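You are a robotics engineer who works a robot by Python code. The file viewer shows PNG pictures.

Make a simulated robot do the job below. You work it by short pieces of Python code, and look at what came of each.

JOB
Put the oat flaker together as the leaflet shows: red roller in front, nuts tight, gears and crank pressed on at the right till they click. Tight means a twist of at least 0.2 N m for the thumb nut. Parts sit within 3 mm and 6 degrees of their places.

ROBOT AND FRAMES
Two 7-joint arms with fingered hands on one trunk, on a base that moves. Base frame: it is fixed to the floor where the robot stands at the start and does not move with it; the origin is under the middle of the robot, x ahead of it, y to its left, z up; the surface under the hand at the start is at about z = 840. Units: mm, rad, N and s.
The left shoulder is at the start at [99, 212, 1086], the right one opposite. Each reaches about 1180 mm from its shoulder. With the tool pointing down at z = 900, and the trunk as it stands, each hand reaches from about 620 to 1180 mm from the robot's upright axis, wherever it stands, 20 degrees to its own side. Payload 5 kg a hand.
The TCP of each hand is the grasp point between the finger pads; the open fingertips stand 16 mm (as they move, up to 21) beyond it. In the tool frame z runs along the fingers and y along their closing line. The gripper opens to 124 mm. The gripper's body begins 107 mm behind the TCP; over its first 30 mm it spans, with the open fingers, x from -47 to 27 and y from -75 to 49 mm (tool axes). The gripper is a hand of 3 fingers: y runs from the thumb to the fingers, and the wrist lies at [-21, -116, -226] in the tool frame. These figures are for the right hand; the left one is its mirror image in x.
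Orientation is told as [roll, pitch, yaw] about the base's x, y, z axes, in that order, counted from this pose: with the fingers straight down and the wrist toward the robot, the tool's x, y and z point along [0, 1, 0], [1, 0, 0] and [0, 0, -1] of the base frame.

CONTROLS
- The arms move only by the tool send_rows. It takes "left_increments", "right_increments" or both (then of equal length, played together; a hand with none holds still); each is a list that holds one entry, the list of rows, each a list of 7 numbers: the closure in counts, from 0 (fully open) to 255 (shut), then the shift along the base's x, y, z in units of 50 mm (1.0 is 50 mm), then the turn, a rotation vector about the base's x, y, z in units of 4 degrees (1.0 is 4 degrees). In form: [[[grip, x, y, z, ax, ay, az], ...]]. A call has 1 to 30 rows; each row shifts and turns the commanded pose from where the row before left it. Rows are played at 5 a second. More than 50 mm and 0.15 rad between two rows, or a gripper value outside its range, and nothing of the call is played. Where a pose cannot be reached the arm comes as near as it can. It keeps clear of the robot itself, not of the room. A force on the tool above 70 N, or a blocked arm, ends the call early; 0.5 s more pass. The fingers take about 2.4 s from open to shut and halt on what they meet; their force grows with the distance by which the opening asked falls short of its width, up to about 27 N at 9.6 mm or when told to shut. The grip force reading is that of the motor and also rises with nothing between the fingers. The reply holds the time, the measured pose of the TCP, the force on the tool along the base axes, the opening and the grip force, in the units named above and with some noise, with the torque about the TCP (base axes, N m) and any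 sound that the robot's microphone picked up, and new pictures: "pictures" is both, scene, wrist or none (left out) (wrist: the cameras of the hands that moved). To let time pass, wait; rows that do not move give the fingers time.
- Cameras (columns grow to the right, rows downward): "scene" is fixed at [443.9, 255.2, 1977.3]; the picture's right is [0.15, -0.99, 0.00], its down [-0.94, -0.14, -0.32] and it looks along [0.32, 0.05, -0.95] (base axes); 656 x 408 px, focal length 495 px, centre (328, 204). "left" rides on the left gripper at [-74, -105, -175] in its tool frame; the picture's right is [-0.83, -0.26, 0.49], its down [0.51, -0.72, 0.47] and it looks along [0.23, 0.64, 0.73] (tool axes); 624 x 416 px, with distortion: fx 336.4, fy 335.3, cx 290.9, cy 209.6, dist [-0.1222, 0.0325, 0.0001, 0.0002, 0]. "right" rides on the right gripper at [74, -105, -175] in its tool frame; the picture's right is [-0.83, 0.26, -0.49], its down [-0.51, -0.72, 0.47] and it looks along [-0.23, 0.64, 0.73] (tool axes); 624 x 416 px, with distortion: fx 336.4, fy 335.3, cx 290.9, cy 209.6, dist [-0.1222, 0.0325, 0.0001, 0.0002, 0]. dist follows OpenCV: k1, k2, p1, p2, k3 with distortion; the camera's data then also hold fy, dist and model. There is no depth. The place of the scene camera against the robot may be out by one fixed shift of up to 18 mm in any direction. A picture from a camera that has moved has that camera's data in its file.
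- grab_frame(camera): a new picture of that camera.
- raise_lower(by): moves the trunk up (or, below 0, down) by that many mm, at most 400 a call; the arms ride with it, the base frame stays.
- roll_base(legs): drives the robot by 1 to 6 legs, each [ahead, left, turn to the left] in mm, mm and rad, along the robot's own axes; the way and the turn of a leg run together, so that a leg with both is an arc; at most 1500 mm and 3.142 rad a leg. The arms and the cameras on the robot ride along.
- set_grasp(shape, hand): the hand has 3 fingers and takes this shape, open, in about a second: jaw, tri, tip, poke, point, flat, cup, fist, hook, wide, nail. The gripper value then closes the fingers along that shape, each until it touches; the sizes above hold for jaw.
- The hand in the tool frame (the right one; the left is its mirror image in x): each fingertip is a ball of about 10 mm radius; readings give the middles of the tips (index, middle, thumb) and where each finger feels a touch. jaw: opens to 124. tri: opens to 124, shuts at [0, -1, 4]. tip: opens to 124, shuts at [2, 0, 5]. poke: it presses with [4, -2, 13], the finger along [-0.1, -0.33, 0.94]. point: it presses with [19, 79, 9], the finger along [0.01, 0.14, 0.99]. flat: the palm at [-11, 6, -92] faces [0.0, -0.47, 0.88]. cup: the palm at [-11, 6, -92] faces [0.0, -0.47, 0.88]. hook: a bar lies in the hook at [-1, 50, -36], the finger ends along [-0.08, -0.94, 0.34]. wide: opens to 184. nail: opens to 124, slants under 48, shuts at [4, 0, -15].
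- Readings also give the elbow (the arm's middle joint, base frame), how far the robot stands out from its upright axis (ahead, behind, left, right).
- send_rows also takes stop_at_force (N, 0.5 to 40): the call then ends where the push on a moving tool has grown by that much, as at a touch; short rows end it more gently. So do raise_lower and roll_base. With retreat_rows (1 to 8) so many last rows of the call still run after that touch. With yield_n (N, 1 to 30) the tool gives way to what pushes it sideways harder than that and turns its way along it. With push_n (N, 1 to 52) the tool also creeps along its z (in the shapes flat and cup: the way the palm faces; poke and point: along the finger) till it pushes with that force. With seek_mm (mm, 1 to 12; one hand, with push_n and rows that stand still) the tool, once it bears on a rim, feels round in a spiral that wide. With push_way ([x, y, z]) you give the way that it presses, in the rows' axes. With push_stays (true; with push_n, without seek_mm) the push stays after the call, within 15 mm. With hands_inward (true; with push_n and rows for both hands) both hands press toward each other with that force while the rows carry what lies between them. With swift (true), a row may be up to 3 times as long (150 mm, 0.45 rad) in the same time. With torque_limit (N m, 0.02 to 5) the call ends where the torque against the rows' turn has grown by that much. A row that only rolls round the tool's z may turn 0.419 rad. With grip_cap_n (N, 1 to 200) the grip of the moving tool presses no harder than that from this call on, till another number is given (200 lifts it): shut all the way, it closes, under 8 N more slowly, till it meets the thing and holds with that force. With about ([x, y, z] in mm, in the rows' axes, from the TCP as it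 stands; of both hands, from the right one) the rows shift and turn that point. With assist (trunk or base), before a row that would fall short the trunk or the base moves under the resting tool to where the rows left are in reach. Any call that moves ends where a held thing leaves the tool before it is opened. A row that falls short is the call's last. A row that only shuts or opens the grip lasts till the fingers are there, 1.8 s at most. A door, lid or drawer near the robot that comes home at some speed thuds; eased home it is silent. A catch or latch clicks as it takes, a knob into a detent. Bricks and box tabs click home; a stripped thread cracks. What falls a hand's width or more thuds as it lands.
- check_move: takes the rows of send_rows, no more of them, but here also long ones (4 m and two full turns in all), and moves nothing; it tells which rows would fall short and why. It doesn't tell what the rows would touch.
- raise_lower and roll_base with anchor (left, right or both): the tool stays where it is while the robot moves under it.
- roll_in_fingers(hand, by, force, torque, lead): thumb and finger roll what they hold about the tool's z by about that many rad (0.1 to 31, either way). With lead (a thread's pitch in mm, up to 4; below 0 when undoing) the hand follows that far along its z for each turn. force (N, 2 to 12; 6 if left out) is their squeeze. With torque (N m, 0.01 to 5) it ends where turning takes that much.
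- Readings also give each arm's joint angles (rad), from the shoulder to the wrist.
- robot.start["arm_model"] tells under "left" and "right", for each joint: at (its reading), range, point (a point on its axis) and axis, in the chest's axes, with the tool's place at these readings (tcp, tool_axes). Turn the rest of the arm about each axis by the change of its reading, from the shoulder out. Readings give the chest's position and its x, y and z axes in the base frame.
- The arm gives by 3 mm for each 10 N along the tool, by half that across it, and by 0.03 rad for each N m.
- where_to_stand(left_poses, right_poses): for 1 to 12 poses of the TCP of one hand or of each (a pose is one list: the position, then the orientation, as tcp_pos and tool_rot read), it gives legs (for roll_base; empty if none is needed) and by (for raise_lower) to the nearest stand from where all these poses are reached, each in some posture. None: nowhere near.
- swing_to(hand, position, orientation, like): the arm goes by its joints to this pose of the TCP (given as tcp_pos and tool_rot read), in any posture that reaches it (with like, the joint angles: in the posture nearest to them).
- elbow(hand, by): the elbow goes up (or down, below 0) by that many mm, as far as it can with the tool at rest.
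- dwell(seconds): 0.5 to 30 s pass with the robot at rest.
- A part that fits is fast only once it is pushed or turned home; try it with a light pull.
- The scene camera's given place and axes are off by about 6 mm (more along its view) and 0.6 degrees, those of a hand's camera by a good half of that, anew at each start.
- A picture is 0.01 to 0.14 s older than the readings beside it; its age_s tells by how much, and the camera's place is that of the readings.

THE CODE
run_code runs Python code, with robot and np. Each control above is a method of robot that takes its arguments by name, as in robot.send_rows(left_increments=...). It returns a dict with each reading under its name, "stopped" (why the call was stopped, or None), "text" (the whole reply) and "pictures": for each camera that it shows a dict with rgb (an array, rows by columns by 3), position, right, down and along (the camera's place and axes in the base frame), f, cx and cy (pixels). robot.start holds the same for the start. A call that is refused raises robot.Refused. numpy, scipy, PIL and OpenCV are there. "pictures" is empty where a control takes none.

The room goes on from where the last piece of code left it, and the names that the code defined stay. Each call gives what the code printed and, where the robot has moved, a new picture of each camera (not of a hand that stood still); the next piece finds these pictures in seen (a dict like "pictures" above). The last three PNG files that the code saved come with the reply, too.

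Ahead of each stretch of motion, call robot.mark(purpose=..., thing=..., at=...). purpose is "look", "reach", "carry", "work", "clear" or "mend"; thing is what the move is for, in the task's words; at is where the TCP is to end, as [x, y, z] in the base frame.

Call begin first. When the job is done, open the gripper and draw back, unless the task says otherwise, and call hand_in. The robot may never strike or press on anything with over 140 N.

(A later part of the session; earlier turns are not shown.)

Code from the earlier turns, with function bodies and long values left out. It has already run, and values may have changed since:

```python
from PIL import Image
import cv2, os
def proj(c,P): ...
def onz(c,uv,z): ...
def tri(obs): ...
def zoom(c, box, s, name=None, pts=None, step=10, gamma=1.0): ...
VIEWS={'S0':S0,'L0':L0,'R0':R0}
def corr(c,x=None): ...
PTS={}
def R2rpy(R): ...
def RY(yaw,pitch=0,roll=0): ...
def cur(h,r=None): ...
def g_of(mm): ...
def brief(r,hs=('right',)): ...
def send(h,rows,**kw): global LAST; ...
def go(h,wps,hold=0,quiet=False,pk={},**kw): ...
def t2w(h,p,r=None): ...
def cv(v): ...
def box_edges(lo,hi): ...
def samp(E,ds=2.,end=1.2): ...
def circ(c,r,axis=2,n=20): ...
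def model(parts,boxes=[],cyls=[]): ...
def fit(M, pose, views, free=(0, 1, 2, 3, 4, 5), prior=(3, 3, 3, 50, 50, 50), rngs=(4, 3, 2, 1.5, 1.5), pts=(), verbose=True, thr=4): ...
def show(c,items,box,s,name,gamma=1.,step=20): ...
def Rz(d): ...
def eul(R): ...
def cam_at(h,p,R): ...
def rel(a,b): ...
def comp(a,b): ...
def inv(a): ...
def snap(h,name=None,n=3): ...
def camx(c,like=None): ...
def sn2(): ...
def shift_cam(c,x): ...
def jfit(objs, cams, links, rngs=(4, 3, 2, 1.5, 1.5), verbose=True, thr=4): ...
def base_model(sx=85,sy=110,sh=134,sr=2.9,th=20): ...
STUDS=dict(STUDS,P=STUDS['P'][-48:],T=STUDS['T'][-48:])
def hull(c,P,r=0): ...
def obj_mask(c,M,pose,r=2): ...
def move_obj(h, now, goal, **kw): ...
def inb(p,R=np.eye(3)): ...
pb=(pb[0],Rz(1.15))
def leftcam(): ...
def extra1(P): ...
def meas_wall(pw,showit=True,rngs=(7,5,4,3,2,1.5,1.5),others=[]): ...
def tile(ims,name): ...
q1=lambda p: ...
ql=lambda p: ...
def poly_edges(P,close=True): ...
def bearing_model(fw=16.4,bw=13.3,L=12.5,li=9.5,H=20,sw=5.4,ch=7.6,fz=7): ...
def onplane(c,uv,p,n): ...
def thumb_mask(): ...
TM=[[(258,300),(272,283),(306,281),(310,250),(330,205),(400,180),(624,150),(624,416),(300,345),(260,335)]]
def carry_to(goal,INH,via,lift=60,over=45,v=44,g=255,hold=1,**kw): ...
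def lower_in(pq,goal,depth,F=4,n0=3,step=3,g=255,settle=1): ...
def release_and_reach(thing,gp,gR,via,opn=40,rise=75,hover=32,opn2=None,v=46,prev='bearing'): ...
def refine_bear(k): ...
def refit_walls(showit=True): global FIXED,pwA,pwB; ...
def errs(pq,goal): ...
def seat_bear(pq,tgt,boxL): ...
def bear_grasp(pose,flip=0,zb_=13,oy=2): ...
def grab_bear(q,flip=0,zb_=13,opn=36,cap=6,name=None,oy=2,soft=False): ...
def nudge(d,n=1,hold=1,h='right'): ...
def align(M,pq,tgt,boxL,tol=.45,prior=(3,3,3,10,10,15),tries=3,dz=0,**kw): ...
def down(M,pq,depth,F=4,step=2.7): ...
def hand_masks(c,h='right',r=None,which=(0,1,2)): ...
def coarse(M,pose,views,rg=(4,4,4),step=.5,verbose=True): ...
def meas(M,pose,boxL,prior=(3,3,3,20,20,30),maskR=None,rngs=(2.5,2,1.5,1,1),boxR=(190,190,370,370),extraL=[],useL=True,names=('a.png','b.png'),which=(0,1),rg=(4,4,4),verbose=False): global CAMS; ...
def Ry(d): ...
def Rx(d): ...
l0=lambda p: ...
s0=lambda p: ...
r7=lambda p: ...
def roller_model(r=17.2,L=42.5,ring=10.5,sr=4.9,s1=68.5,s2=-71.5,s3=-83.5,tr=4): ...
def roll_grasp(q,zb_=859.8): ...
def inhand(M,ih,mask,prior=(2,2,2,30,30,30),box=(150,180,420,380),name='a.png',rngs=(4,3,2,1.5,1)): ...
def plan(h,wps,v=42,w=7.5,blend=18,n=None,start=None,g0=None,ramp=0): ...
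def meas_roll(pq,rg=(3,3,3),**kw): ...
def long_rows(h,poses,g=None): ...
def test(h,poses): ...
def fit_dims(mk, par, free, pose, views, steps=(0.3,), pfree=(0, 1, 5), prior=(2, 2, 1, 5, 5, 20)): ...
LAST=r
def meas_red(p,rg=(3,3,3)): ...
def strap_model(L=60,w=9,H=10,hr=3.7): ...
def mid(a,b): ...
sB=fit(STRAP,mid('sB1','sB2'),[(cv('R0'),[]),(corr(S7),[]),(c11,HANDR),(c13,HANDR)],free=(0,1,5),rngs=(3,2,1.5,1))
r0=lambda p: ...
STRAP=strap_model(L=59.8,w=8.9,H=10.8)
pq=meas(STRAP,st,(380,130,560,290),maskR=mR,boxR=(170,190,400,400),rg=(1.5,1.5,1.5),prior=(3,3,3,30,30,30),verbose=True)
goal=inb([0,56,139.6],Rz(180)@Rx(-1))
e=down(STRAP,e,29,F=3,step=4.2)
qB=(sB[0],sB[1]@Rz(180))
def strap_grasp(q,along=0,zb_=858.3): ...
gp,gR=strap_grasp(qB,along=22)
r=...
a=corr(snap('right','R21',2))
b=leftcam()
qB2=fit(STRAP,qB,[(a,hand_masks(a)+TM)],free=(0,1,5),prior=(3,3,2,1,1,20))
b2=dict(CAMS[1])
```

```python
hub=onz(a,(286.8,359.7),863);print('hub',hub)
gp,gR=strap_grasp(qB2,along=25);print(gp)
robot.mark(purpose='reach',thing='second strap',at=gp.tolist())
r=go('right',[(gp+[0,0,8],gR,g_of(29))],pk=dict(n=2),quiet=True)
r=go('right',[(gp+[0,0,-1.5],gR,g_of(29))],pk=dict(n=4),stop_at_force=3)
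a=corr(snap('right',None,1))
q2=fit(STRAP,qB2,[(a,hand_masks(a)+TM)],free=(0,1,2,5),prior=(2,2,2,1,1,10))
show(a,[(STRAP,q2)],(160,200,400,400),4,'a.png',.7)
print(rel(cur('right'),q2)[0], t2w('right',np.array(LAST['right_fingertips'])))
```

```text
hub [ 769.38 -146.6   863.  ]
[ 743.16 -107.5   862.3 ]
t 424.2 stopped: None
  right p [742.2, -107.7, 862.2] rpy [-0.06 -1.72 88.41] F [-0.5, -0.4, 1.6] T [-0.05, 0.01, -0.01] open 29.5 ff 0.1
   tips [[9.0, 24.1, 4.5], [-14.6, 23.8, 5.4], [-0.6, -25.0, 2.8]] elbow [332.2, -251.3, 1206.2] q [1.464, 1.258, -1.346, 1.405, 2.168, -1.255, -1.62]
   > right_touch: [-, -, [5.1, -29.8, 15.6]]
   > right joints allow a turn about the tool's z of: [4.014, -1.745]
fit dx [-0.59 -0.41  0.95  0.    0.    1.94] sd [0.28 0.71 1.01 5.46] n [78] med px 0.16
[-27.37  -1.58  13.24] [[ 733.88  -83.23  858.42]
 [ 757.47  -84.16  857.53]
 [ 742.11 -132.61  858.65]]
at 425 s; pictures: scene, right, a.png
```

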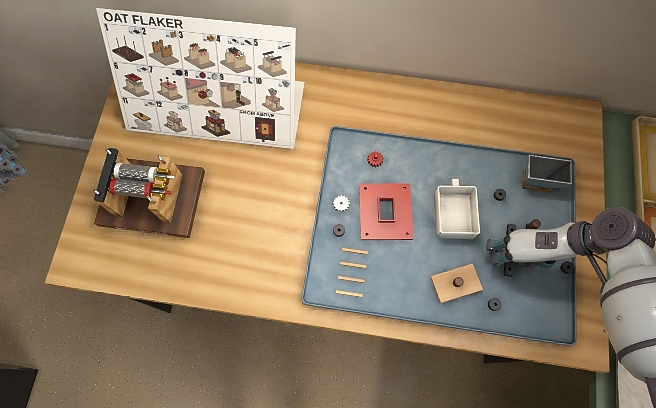

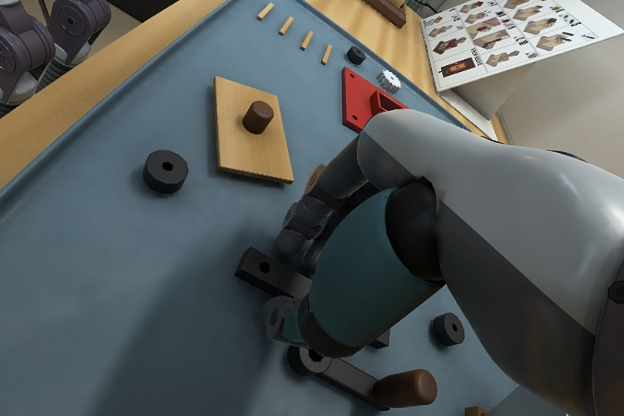

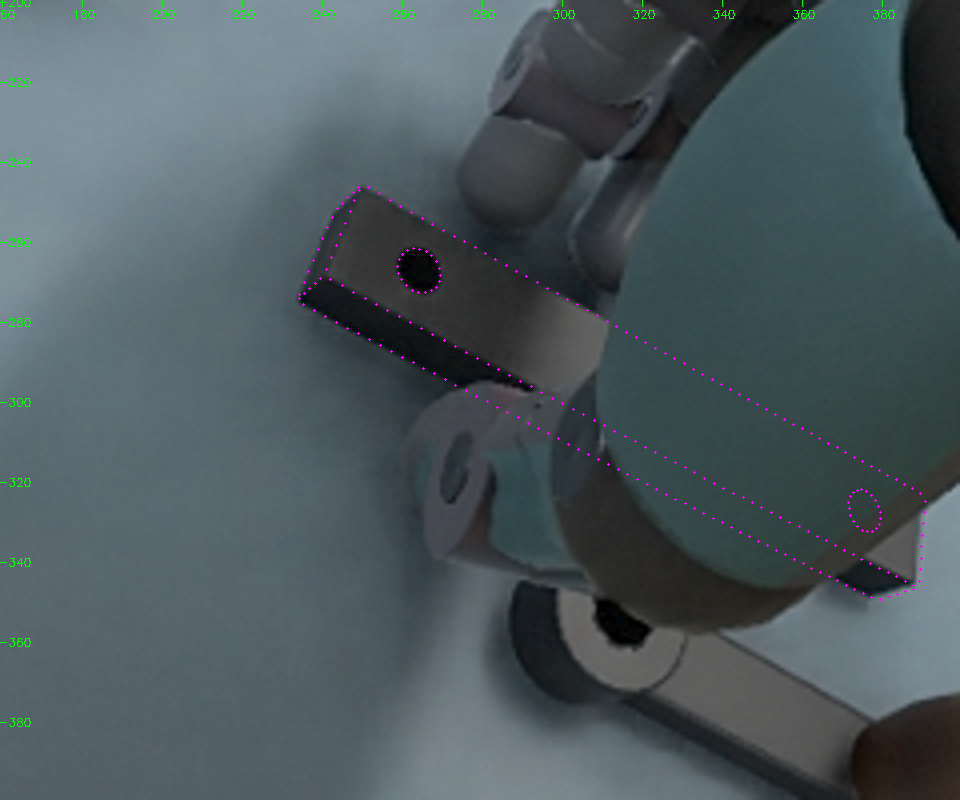

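```python
r=send('right',[[255,0,0,-.6/50,0,0,0]]+[[255,0,0,0,0,0,0]],grip_cap_n=10);brief(r)
robot.mark(purpose='carry',thing='second strap',at=inb([-25,-56.3,117])[0].tolist())
r=go('right',[(cur('right')[0]+[0,0,25],None,255)],pk=dict(n=3),hold=1)
a=corr(snap('right',None,1))
q3=fit(STRAP,(q2[0]+[0,0,25],q2[1]),[(a,hand_masks(a)+TM)],prior=(2,2,2,50,80,20))
show(a,[(STRAP,q3)],(180,200,420,400),4,'a.png',.7)
print(rel(cur('right'),q3)[0], eul(q3[1]))
```

```text
t 427.9 stopped: None
  right p [741.9, -107.4, 862.4] rpy [-0.06 -1.6  88.41] F [-0.3, -1.1, 3.8] T [-0.02, 0.05, 0.0] open 11.0 ff 9.8
   tips [[7.4, 15.3, 5.0], [-15.4, 16.2, 5.0], [-1.0, -18.0, 4.3]] elbow [335.4, -257.9, 1208.2] q [1.466, 1.258, -1.346, 1.408, 2.164, -1.255, -1.616]
   > right_touch: [[8.2, 7.7, 5.8], [-14.8, 7.9, 5.8], [-0.2, -12.1, 7.2]]
   > right joints allow a turn about the tool's z of: [4.014, -1.745]
t 429.2 stopped: None
  right p [742.6, -106.7, 886.8] rpy [-0.06 -1.72 88.52] F [0.8, 0.6, 0.4] T [0.01, 0.03, 0.0] open 10.9 ff 9.6
   tips [[8.5, 15.6, 5.4], [-15.4, 16.2, 5.0], [-0.4, -17.7, 3.9]] elbow [332.4, -255.0, 1213.7] q [1.484, 1.274, -1.323, 1.429, 2.161, -1.283, -1.587]
   > right_touch: [[8.2, 8.2, 6.4], [-15.1, 9.0, 6.1], [0.2, -9.9, 5.8]]
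   > right joints allow a turn about the tool's z of: [4.014, -1.745]
fit dx [  0.78   0.37   0.2  -50.73 -13.01  31.97] sd [ 0.27  0.76  1.11 17.62 13.96  9.63] n [79] med px 0.07
[-27.76  -2.24  12.62] [   2.9     0.77 -179.6 ]
at 430 s; pictures: scene, right, a.png
```

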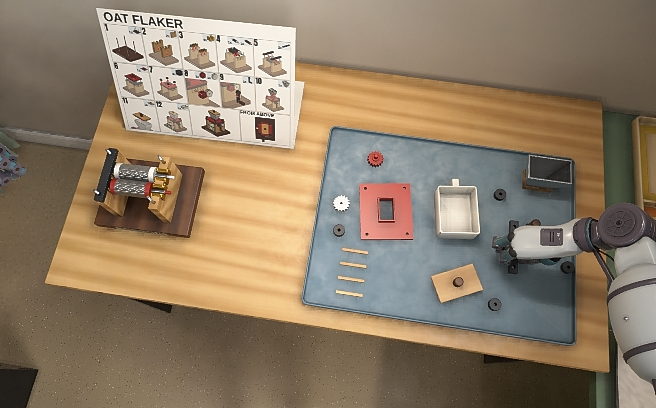

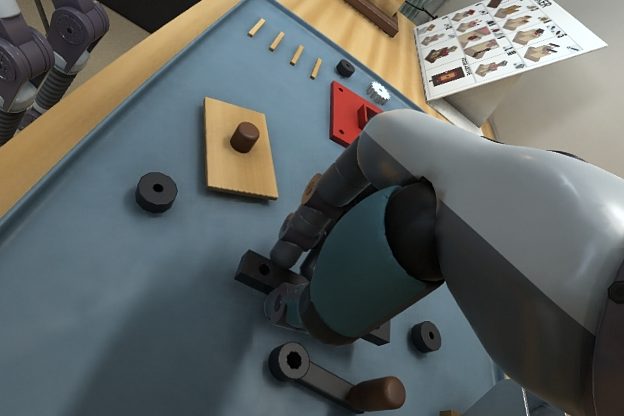

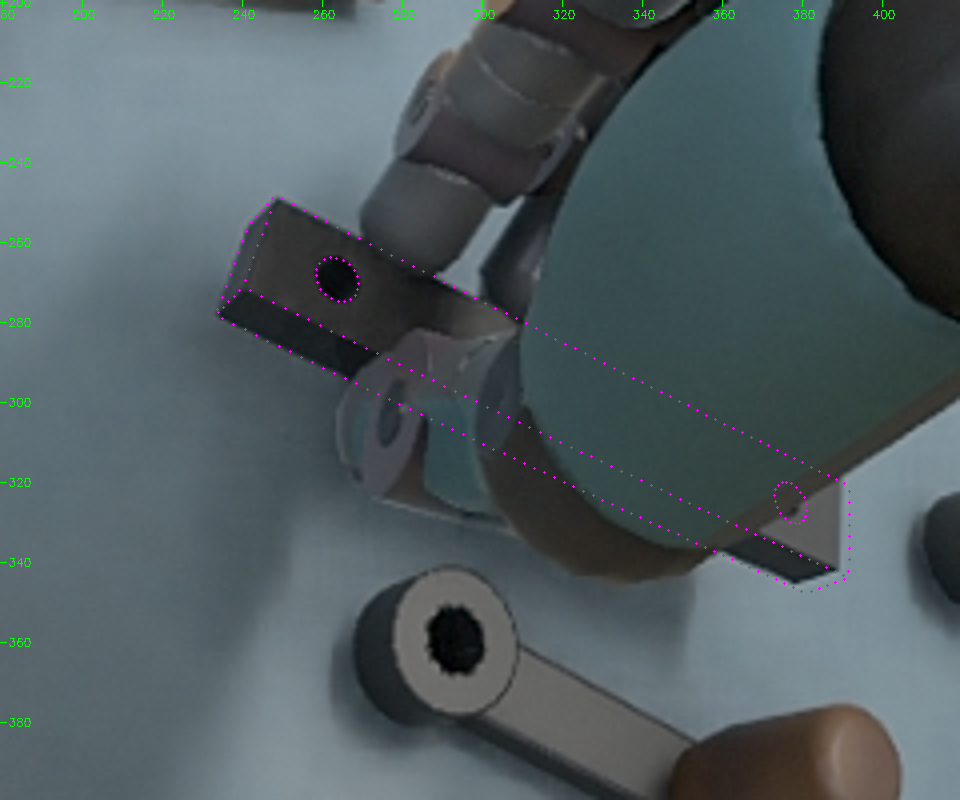

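```python
print(TM[0][:3] if hasattr(TM[0],'__len__') else TM)
MT_=[np.array([(268,249),(274,238),(300,200),(420,200),(420,297),(372,330),(352,346),(330,347),(303,336),(272,326),(261,310),(264,294),(281,280),(300,279),(297,266),(288,269),(272,263)],np.float32)]
for it in range(2):
    q3=fit(STRAP,q3,[(a,MT_)],prior=(2,2,3,50,80,20),rngs=(4,3,2,1.5,1))
show(a,[(STRAP,q3)],(180,200,420,400),4,'a.png',.7)
print(rel(cur('right'),q3)[0], eul(q3[1]))
```

```text
[(258, 300), (272, 283), (306, 281)]
fit dx [ 0.12  1.28 -1.67  3.33 16.52 15.3 ] sd [ 0.27  0.36  0.58 11.79  6.24  3.82] n [117] med px 0.095
fit dx [ 0.02  0.03 -0.04  0.59 -0.26 -0.12] sd [ 0.27  0.35  0.56 11.78  6.05  3.71] n [117] med px 0.08
[-27.87  -0.98  14.37] [   2.66   -0.16 -178.73]
at 430 s; pictures: a.png
```

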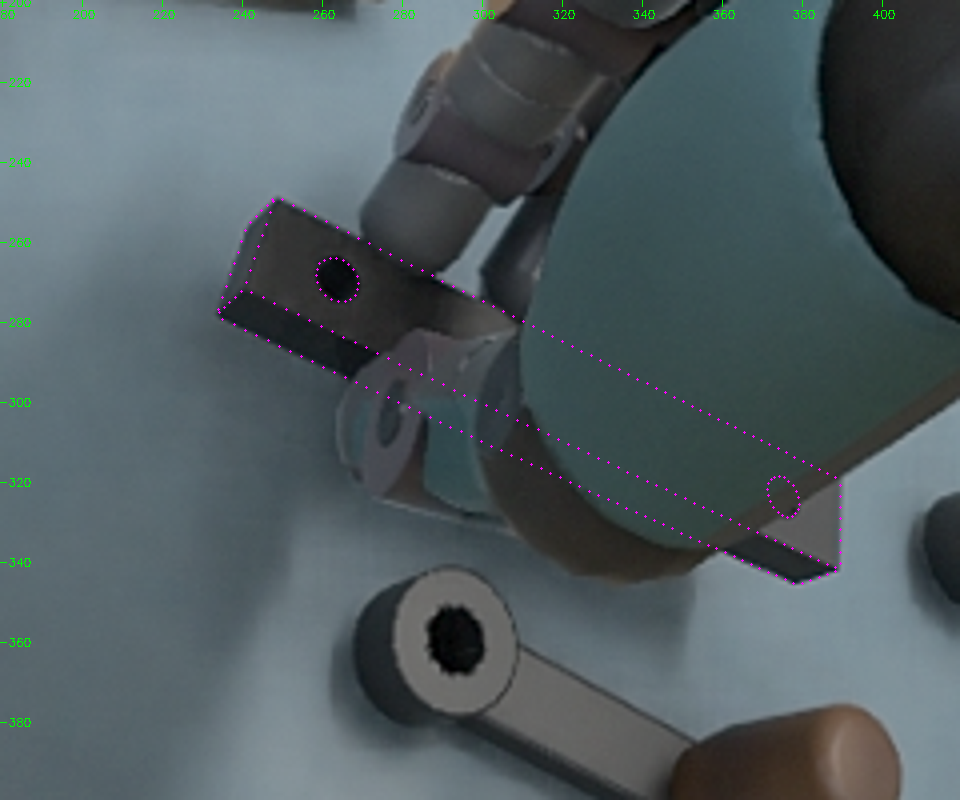

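```python
INH=rel(cur('right'),q3)
psA=inb([0,56,99.9],Rz(180))
goal=inb([0,-56,136.4+11],Rz(180))
tp,tR=comp(goal,inv(INH));print(tp,np.degrees(R2rpy(tR)))
r=carry_to(goal,INH,[(np.array([745,200,1000.]),RY(88,-2)),(np.array([745,520,1060.]),RY(88,-3))],lift=60,over=30,v=40)
b=leftcam();mA=[obj_mask(b,STRAP,psA,1.5)]
pq=meas(STRAP,comp(cur('right'),INH),(440,90,624,250),maskR=MT_,boxR=(180,190,410,400),extraL=mA,verbose=True)
print(rel(cur('right'),pq)[0])
for s in (46,-46): print(rel(pb,(pq[0]+pq[1]@[s,0,0],np.eye(3)))[0])
```

```text
[ 743.95  673.67 1026.83] [-0.09 -4.38 88.4 ]
t 436.9 stopped: None
  right p [744.3, 671.3, 1025.7] rpy [ 0.17 -4.47 87.95] F [-0.3, 0.0, 0.1] T [0.0, 0.02, -0.02] open 10.4 ff 9.9
   tips [[9.1, 13.5, 5.0], [-14.5, 16.0, 4.4], [-0.4, -17.7, 3.9]] elbow [645.9, 113.8, 1219.3] q [1.812, 0.234, -1.482, 1.637, 1.557, -0.922, -0.192]
   > right_touch: [[8.7, 6.8, 5.7], [-16.0, 8.3, 6.5], [0.5, -10.6, 6.1]]
   > right joints allow a turn about the tool's z of: [3.316, -2.793]
  coarse [ 0.5 -1.  -0.5] score 145.7 next 140.9 [ 1.   0.5 -2.5]
  obj [ 0.35  0.02 -0.02  6.24 -6.6  -7.87] sd [ 0.25  0.27  0.22 15.78  3.54  3.57]
  cam [ 0.05  0.32  0.22  0.82 -0.03  0.57] sd [0.49 0.46 0.44 1.46 1.53 1.52]
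  cam [0.01 0.02 0.02 0.03 0.03 0.07] sd [0.15 0.15 0.17 0.41 0.36 0.43]
  n [112, 112, 6, 73, 139, 229, 329, 370] med px 0.18
in base [  1.06 -59.56 145.62] [ -0.45   0.13 179.12]
[-28.75  -1.97  14.81]
[-44.93 -58.85 145.52]
[ 47.06 -60.26 145.73]
at 438 s; pictures: scene, right, a.png, b.png
```

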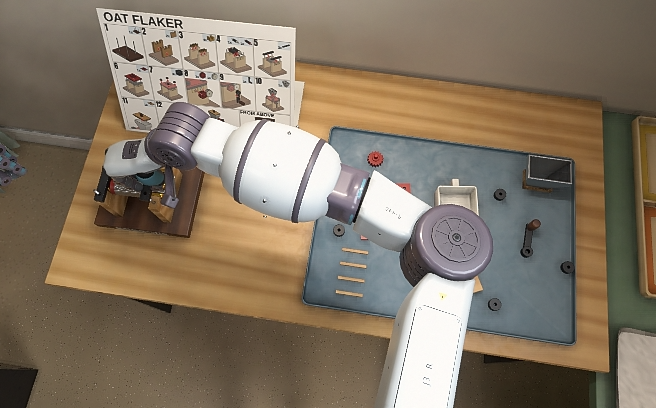

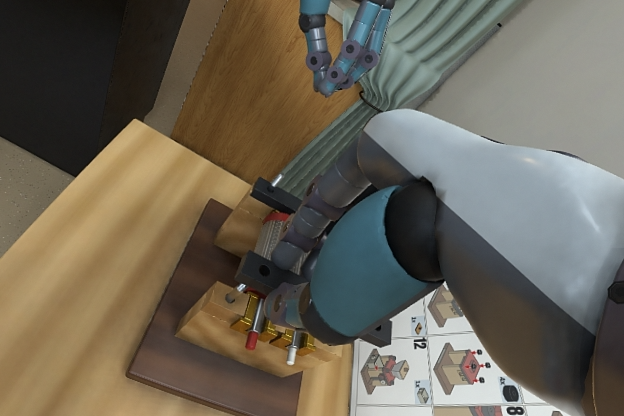

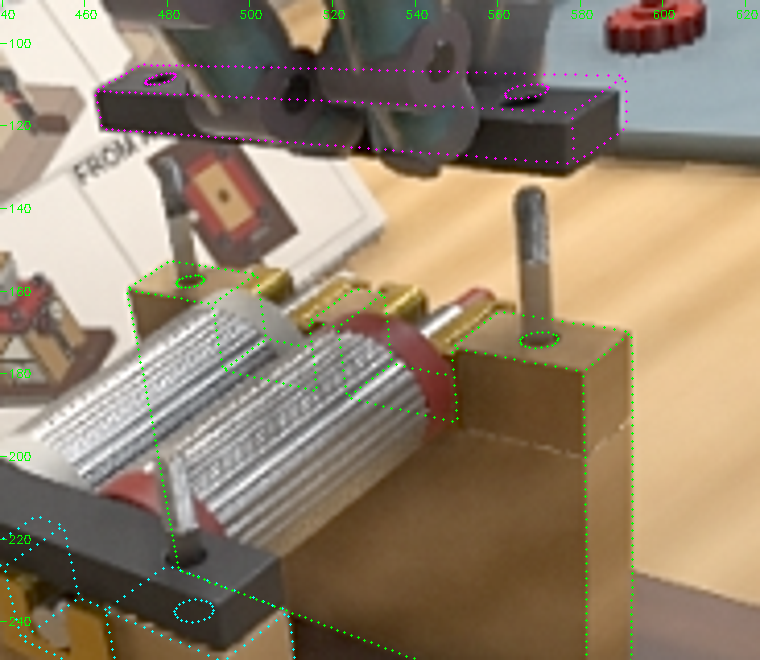

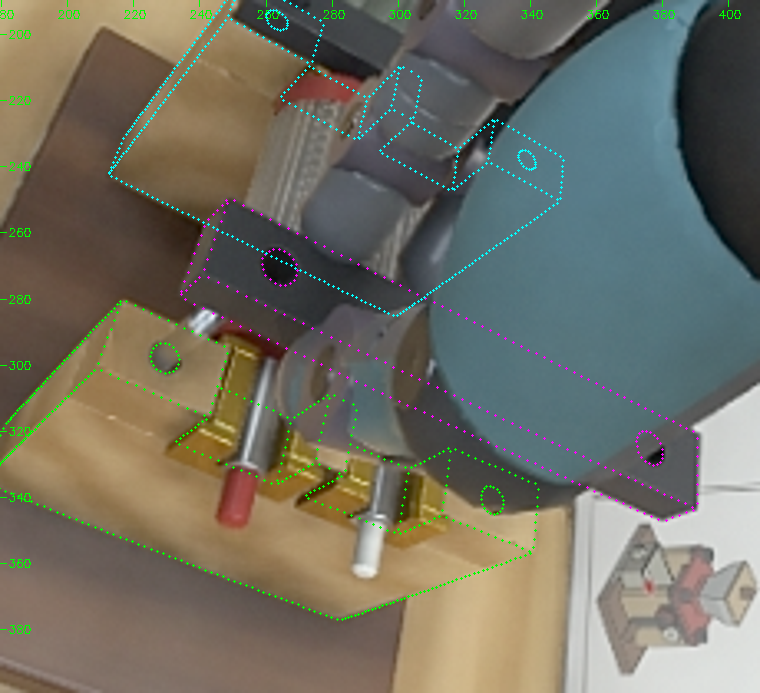

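```python
Xf=tri([(CAMS[0],(264.3,270.1)),(CAMS[1],(566.4,113.3))]);Xr=tri([(CAMS[0],(376.4,325.6)),(CAMS[1],(478.2,108.6))])
print(rel(pb,(Xf[0],np.eye(3)))[0],Xf[1],rel(pb,(Xr[0],np.eye(3)))[0],Xr[1])
ex=Xf[0]-Xr[0];ex/=np.linalg.norm(ex);ey=np.cross([0,0,1],ex);ey/=np.linalg.norm(ey);R=np.c_[ex,ey,np.cross(ex,ey)]
st=((Xf[0]+Xr[0])/2-R[:,2]*10.8,R)
mL=hand_masks(CAMS[1],which=(0,1))
pq=fit(STRAP,st,[(CAMS[0],MT_),(CAMS[1],mL)],prior=(2,2,2,60,20,20),rngs=(2,1.5,1,1))
print(rel(pb,pq)[0],eul(rel(pb,pq)[1]))
for s in (46,-46): print(rel(pb,(pq[0]+pq[1]@[s,0,0],np.eye(3)))[0])
show(CAMS[1],[(STRAP,pq),(STUDS,pb)],(450,90,610,180),6,'a.png',.7);show(CAMS[0],[(STRAP,pq),(STUDS,pb)],(220,230,400,360),5,'b.png',.7)
```

```text
[-44.73 -58.12 155.28] [[-0.3, 0.0], [-0.2, -0.1]] [ 47.39 -60.58 156.46] [[0.1, -0.0], [0.1, 0.0]]
fit dx [ 0.19  0.74 -0.58 28.43 -8.97 -1.59] sd [0.08 0.09 0.06 8.73 1.17 1.29] n [113, 164] med px 0.185
[  1.67 -58.62 144.49] [ -1.63   1.24 178.36]
[-44.3 -57.3 143.5]
[ 47.64 -59.94 145.49]
at 438 s; pictures: a.png, b.png
```

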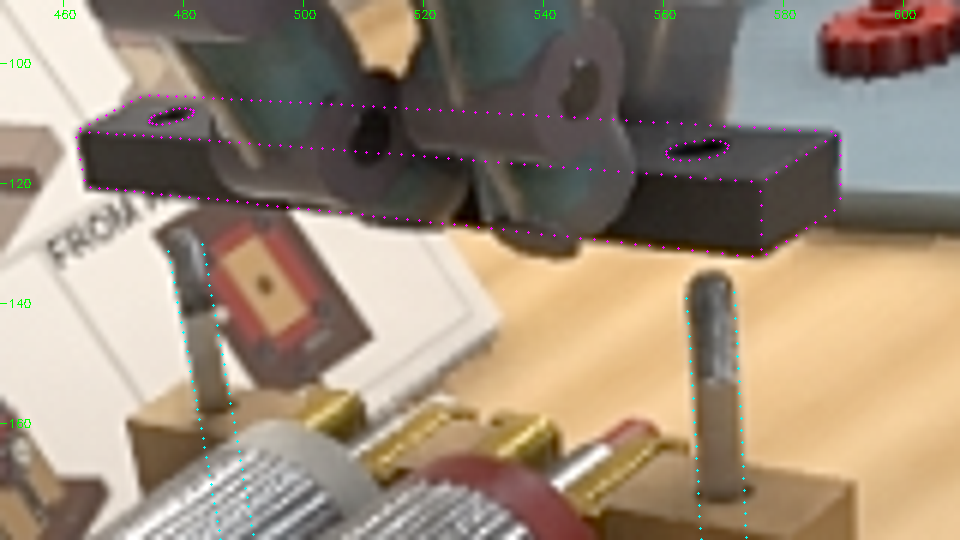

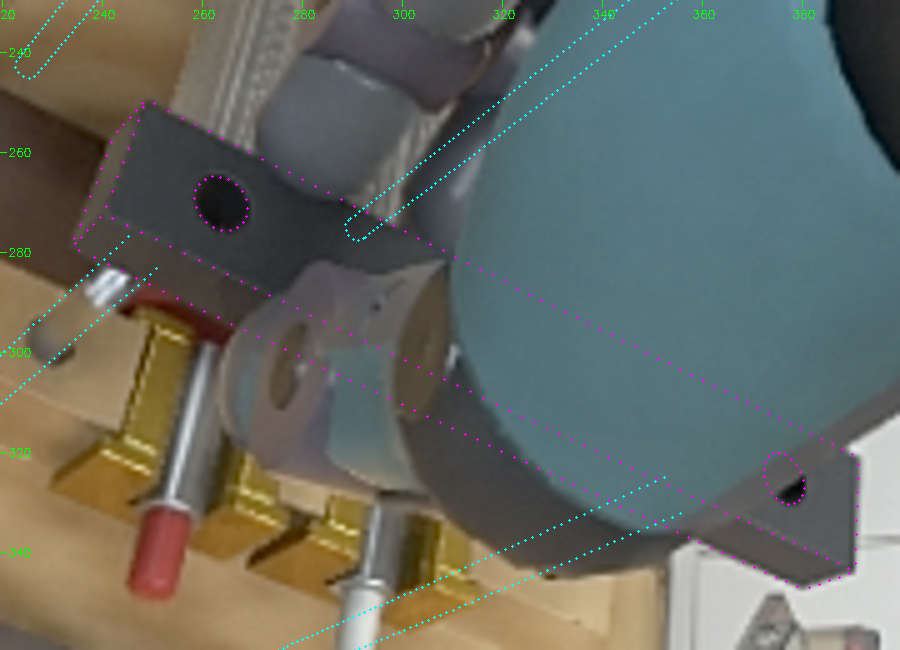

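```python
goal=inb([0,-56,140],Rz(180)@Rx(-.5))
ih=rel(cur('right'),pq)
r=go('right',[move_obj('right',pq,goal)],pk=dict(n=2),hold=1,quiet=True)
pq=meas(STRAP,comp(cur('right'),ih),(440,90,624,250),maskR=MT_,boxR=(180,190,410,400),extraL=mA,rg=(1.5,1.5,1.5),prior=(2,2,2,30,30,30))
for s in (46,-46): print(rel(pb,(pq[0]+pq[1]@[s,0,0],np.eye(3)))[0])
show(CAMS[1],[(STRAP,pq),(STUDS,pb)],(450,90,610,180),6,'a.png',.7);show(CAMS[0],[(STRAP,pq),(STUDS,pb)],(220,230,400,360),5,'b.png',.7)
```

```text
coarse [-0.5  0.   1. ] score 178.1 next 152.9 [1. 0. 0.]
in base [  1.34 -54.87 140.02] [  -0.46   -0.41 -179.4 ]
[-44.66 -55.35 140.35]
[ 47.33 -54.38 139.69]
at 441 s; pictures: scene, right, a.png, b.png
```

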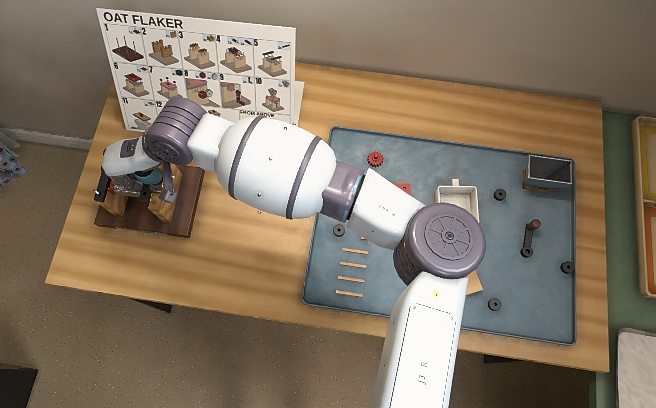

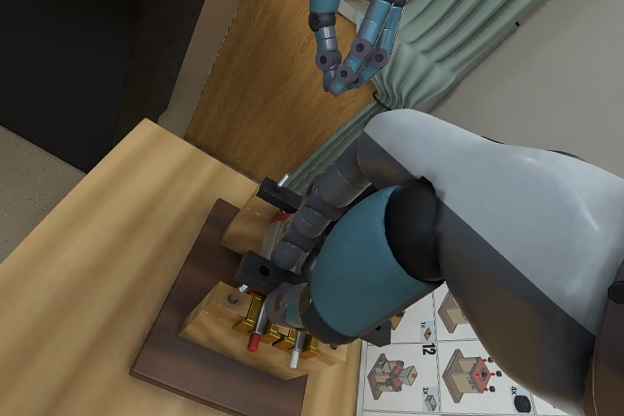

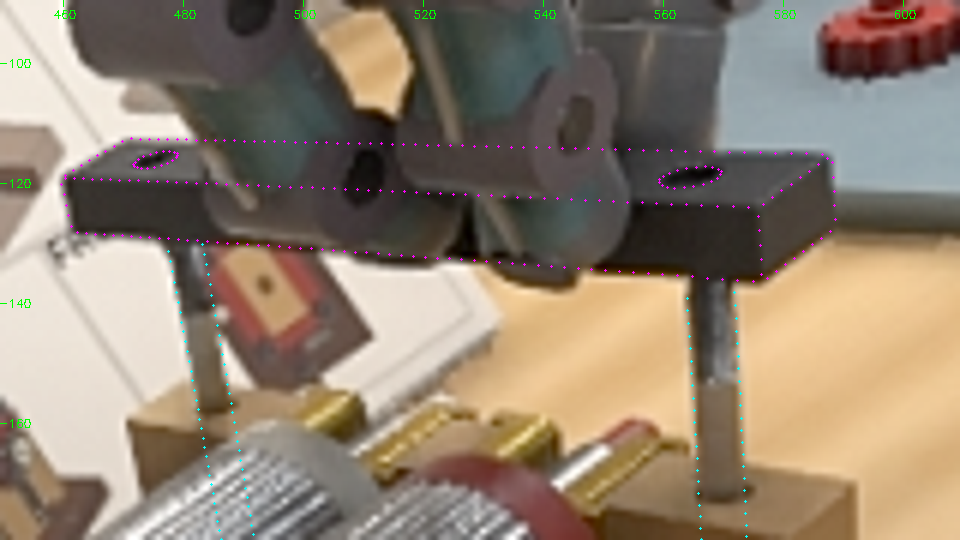

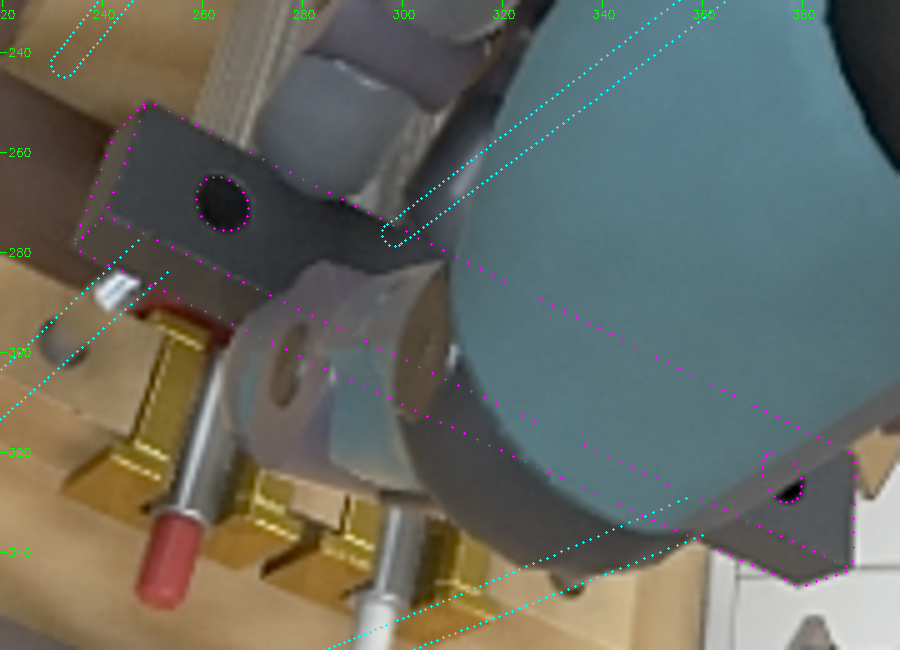

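```python
goal=inb([0.1,-55.9,139.5],Rz(180)@Rx(-.4)@Ry(-.3))
e=lower_in(pq,goal,11,F=3,n0=1,step=2.75)
def peek(M,e,boxL=(450,90,610,180),boxR=(220,230,400,360)):
    a=corr(snap('right',None,1));b=leftcam()
    show(b,[(M,e)],boxL,900/(boxL[2]-boxL[0]),'a.png',.7);show(a,[(M,e)],boxR,900/(boxR[2]-boxR[0]),'b.png',.7)
peek(STRAP,e)
```

```text
t 445.1 stopped: None
  right p [742.3, 674.0, 1009.4] rpy [ 1.32 -3.27 89.21] F [-0.1, -0.9, -1.1] T [-0.02, 0.03, -0.06] open 10.2 ff 10.0
   tips [[9.1, 13.5, 5.0], [-15.9, 16.1, 3.6], [-0.4, -17.8, 3.8]] elbow [643.2, 118.8, 1211.1] q [1.792, 0.218, -1.485, 1.607, 1.576, -0.941, -0.232]
   > right_touch: [[7.6, 6.6, 5.8], [-16.2, 7.1, 6.1], [0.0, -10.1, 5.9]]
   > right joints allow a turn about the tool's z of: [3.142, -2.618]
  expected in base [ -1.   -55.57 128.39]
at 446 s; pictures: scene, right, a.png, b.png
```

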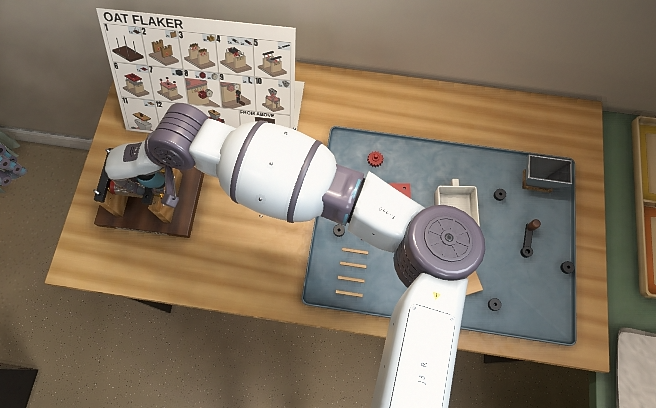

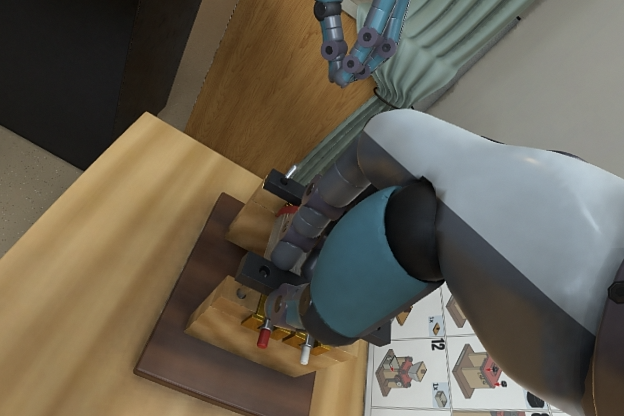

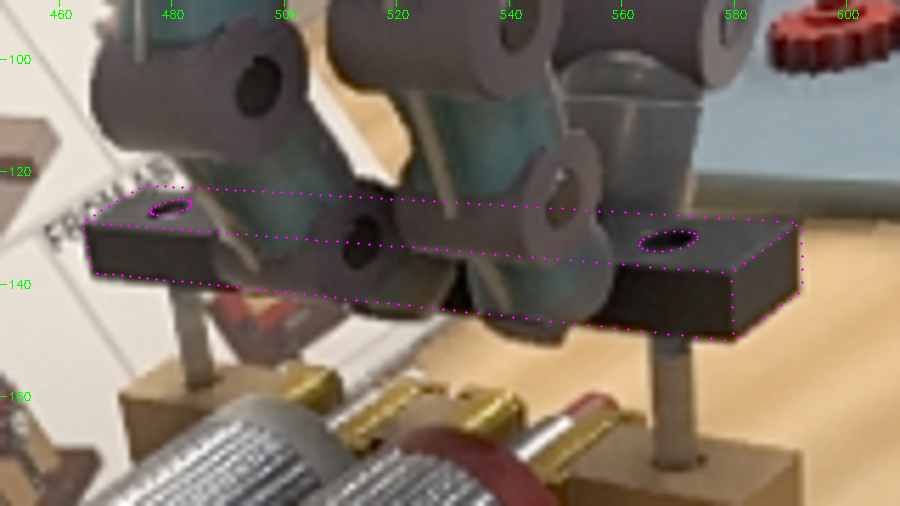

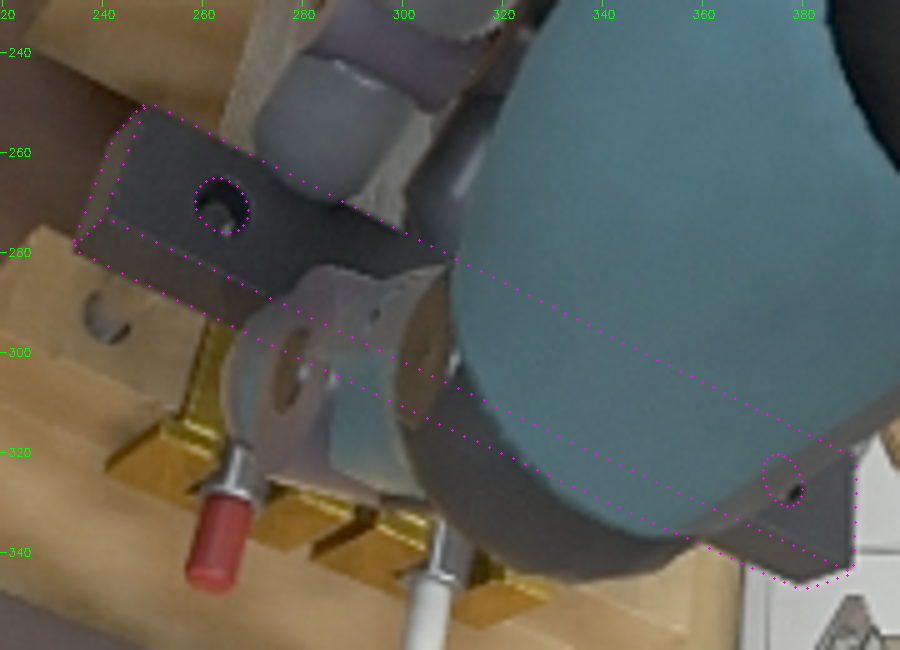

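```python
e=down(STRAP,e,19,F=4,step=3.8)
peek(STRAP,e,(450,110,610,200))
print({k:v for k,v in PTS.items() if k.startswith('p_')})
for k in VIEWS:
    c=cv(k);u=proj(c,np.array([[818,179,860.]]))[0]
    print(k,u.round(0),np.linalg.norm(c['position']-[818,179,860]).round(0),end=' | ')
```

```text
t 449.4 stopped: None
  right p [742.0, 673.8, 992.4] rpy [ 1.2  -3.21 89.21] F [0.3, 0.4, 0.0] T [0.0, -0.02, -0.06] open 11.4 ff 9.2
   tips [[9.1, 13.5, 5.0], [-15.9, 16.1, 3.6], [-1.1, -19.4, 3.9]] elbow [645.1, 120.0, 1202.4] q [1.785, 0.218, -1.508, 1.604, 1.569, -0.916, -0.237]
   > right_touch: [[7.8, 6.8, 7.2], [-16.5, 8.4, 6.4], [-0.9, -9.5, 5.3]]
   > right joints allow a turn about the tool's z of: [3.142, -2.618]
  expected in base [ -1.27 -55.79 111.45]
{'p_bl': array([867.38, 234.17, 854.19]), 'p_br': array([881.94, 143.4 , 854.27]), 'p_fl': array([756.83, 216.28, 854.1 ]), 'p_fr': array([771.82, 125.3 , 854.13])}
S0 [386. 210.] 1151.0 | L0 [501. 100.] 627.0 | R0 [-20. 244.] 522.0 | S1 [386. 210.] 1151.0 | L1 [1151. -150.] 821.0 | R1 [231. 477.] 508.0 | R2 [105. 477.] 324.0 | R3 [128. 505.] 239.0 | R4 [128. 505.] 240.0 | R5 [-11794507.  27253738.] 669.0 | L5 [706.  79.] 866.0 | R6 [-13271298.  30902116.] 668.0 | L6 [706.  79.] 867.0 | R7 [371. 160.] 607.0 | L7 [706.  79.] 867.0 | R8 [404. 130.] 568.0 | R9 [389. 587.] 299.0 | R10 [425. 620.] 278.0 | R11 [227.  30.] 451.0 | R12 [243.   4.] 431.0 | R13 [325.  43.] 545.0 | R14 [521. 342.] 493.0 | R15 [352. 223.] 343.0 | R16 [373. 204.] 318.0 | R17 [334. 234.] 357.0 | R18 [378. 206.] 319.0 | R19 [358. 185.] 390.0 | R20 [-1252.  1164.] 224.0 | R21 [373. 128.] 469.0 |
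at 450 s; pictures: scene, right, a.png, b.png
```

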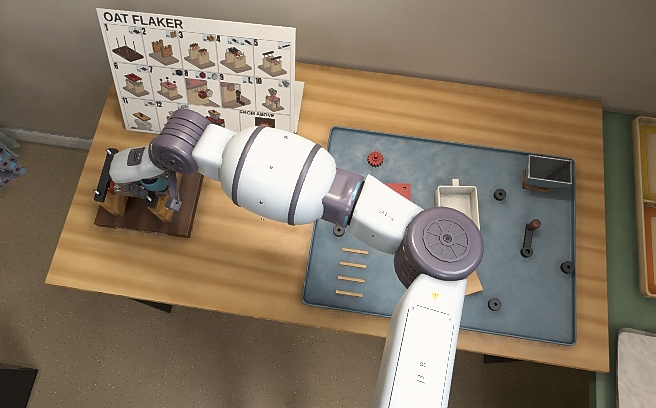

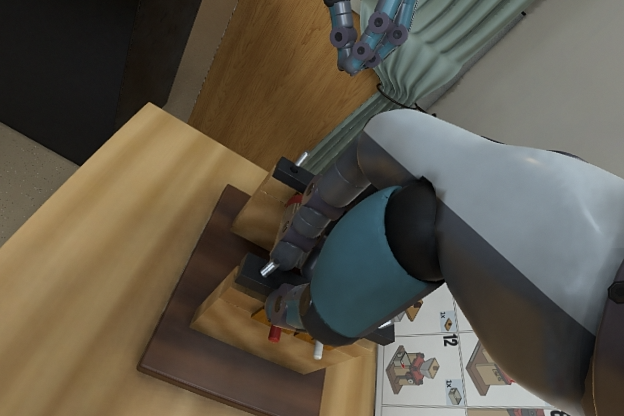

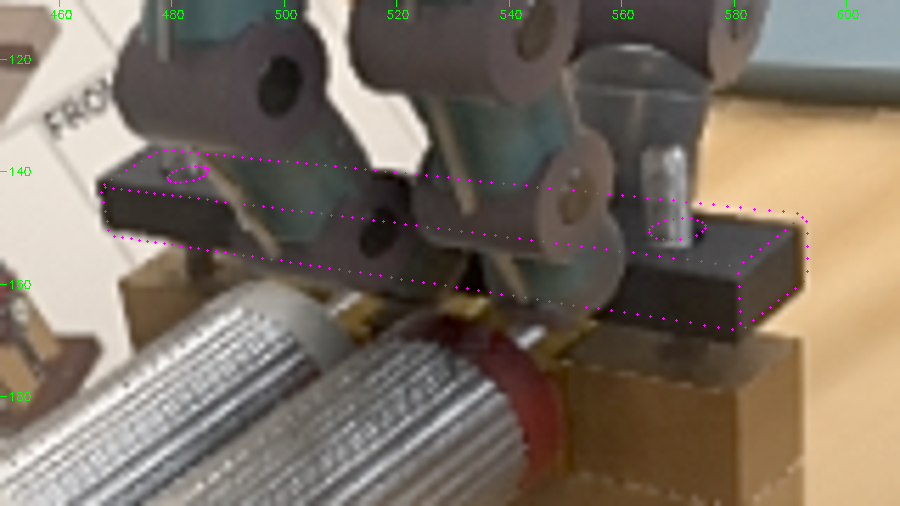

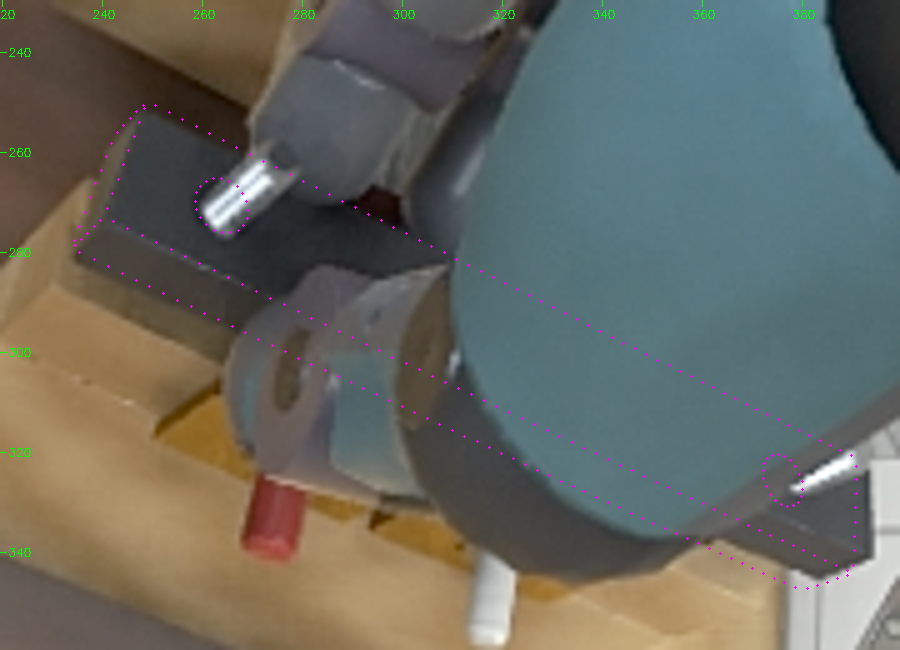

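```python
ims=[]
for k in ['R11','R12','R13','S0']:
    c=cv(k);u=proj(c,np.array([[819,180,858.]]))[0]
    h=75 if k!='S0' else 45
    box=(int(u[0]-h),max(0,int(u[1]-h*.8)),int(u[0]+h),max(0,int(u[1]-h*.8))+int(h*1.6));ims.append(cv2.resize(zoom(c,box,600/(2*h),gamma=.8),(600,480)))
Image.fromarray(np.vstack([np.hstack(ims[:2]),np.hstack(ims[2:])])).save('a.png')
ims=[]
for k in ['R15','R17','R19','L0']:
    c=cv(k);u=proj(c,np.array([[819,180,858.]]))[0]
    h=100 if k!='L0' else 60
    box=(int(u[0]-h),max(0,int(u[1]-h*.8)),int(u[0]+h),max(0,int(u[1]-h*.8))+int(h*1.6));ims.append(cv2.resize(zoom(c,box,600/(2*h),gamma=.8),(600,480)))
Image.fromarray(np.vstack([np.hstack(ims[:2]),np.hstack(ims[2:])])).save('b.png')
```

```text
at 450 s; pictures: a.png, b.png
```

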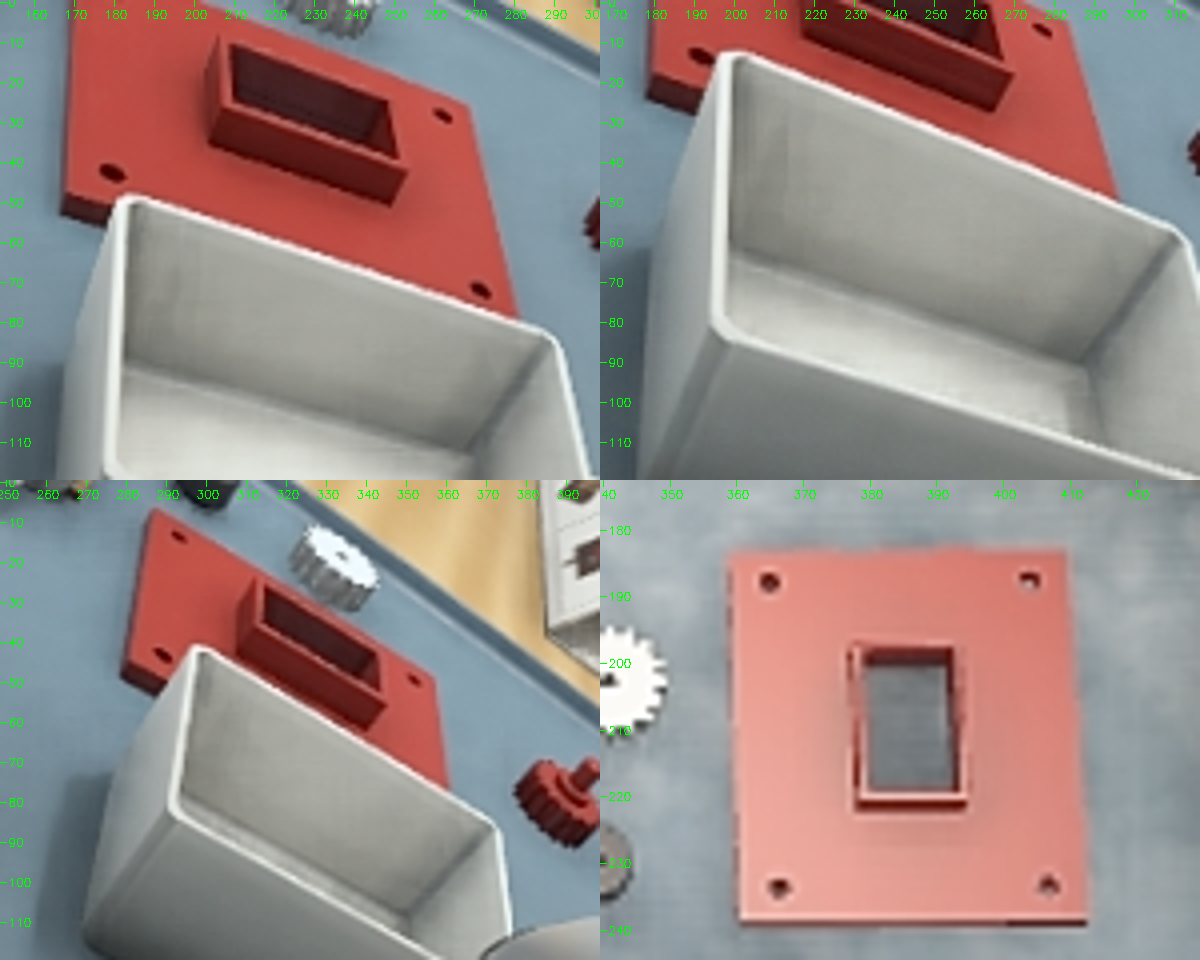

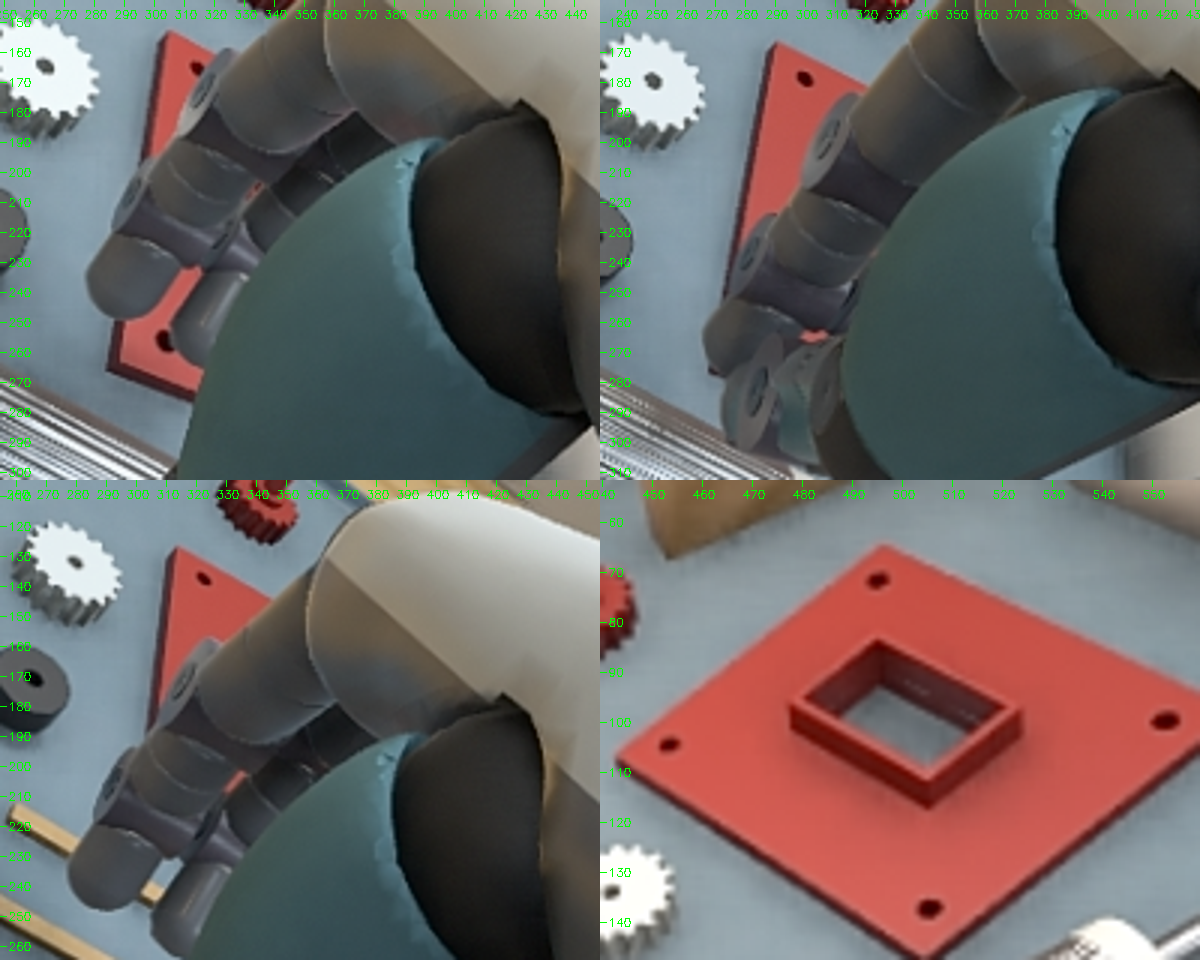

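```python
print(STRAP['boxes'],STRAP['cyls'])
P4=np.array([PTS[k] for k in ('p_bl','p_br','p_fl','p_fr')]);pc=P4.mean(0);d=(P4[0]+P4[1]-P4[2]-P4[3]);yawP=np.degrees(np.arctan2(d[1],d[0]));print(pc,yawP)
# model frame: origin on the underside centre, long axis along model y (as it is to sit)
def mkplate(L=68,W=58,T=6,a=28,b=18,H=12,w=3,r=3.7):
    E=box_edges((-W,-L,0),(W,L,T))+box_edges((-b,-a,T),(b,a,T+H))+poly_edges([(-b+w,-a+w,T+H),(b-w,-a+w,T+H),(b-w,a-w,T+H),(-b+w,a-w,T+H)])
    return model([samp(E,2.5)]+[circ(np.array([x,y,T]),r,2,14) for x in (-46,46) for y in (-56,56)],boxes=[(np.array([-W,-L,0.]),np.array([W,L,T])),(np.array([-b,-a,T]),np.array([b,a,T+H]))])
pP=(np.array([pc[0],pc[1],848.2]),Rz(yawP-90))
PLATE=mkplate()
cL0=cv('L0');c11=cv('R11');c13=cv('R13')
mk11=[np.array([(178,47),(292,80),(300,130),(160,130)],np.float32)];mk13=[np.array([(296,39),(375,84),(380,130),(265,130)],np.float32)]
for c,m in ((cL0,[]),(c11,mk11)):
    print(tri([(cL0,(495.0,83.5)),(c11,(253,43))]))
    break
show(cL0,[(PLATE,pP)],(435,55,580,160),6,'a.png',.8);show(c11,[(PLATE,pP)],(160,0,290,90),6,'b.png',.8)
```

```text
[((-59.8, -8.9, 0), (59.8, 8.9, 10.8))] []
[819.49 179.79 854.17] 9.261949041848675
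(array([849.72, 166.52, 865.24]), [[-0.0, -0.0], [-0.1, 0.0]])
at 450 s; pictures: a.png, b.png
```

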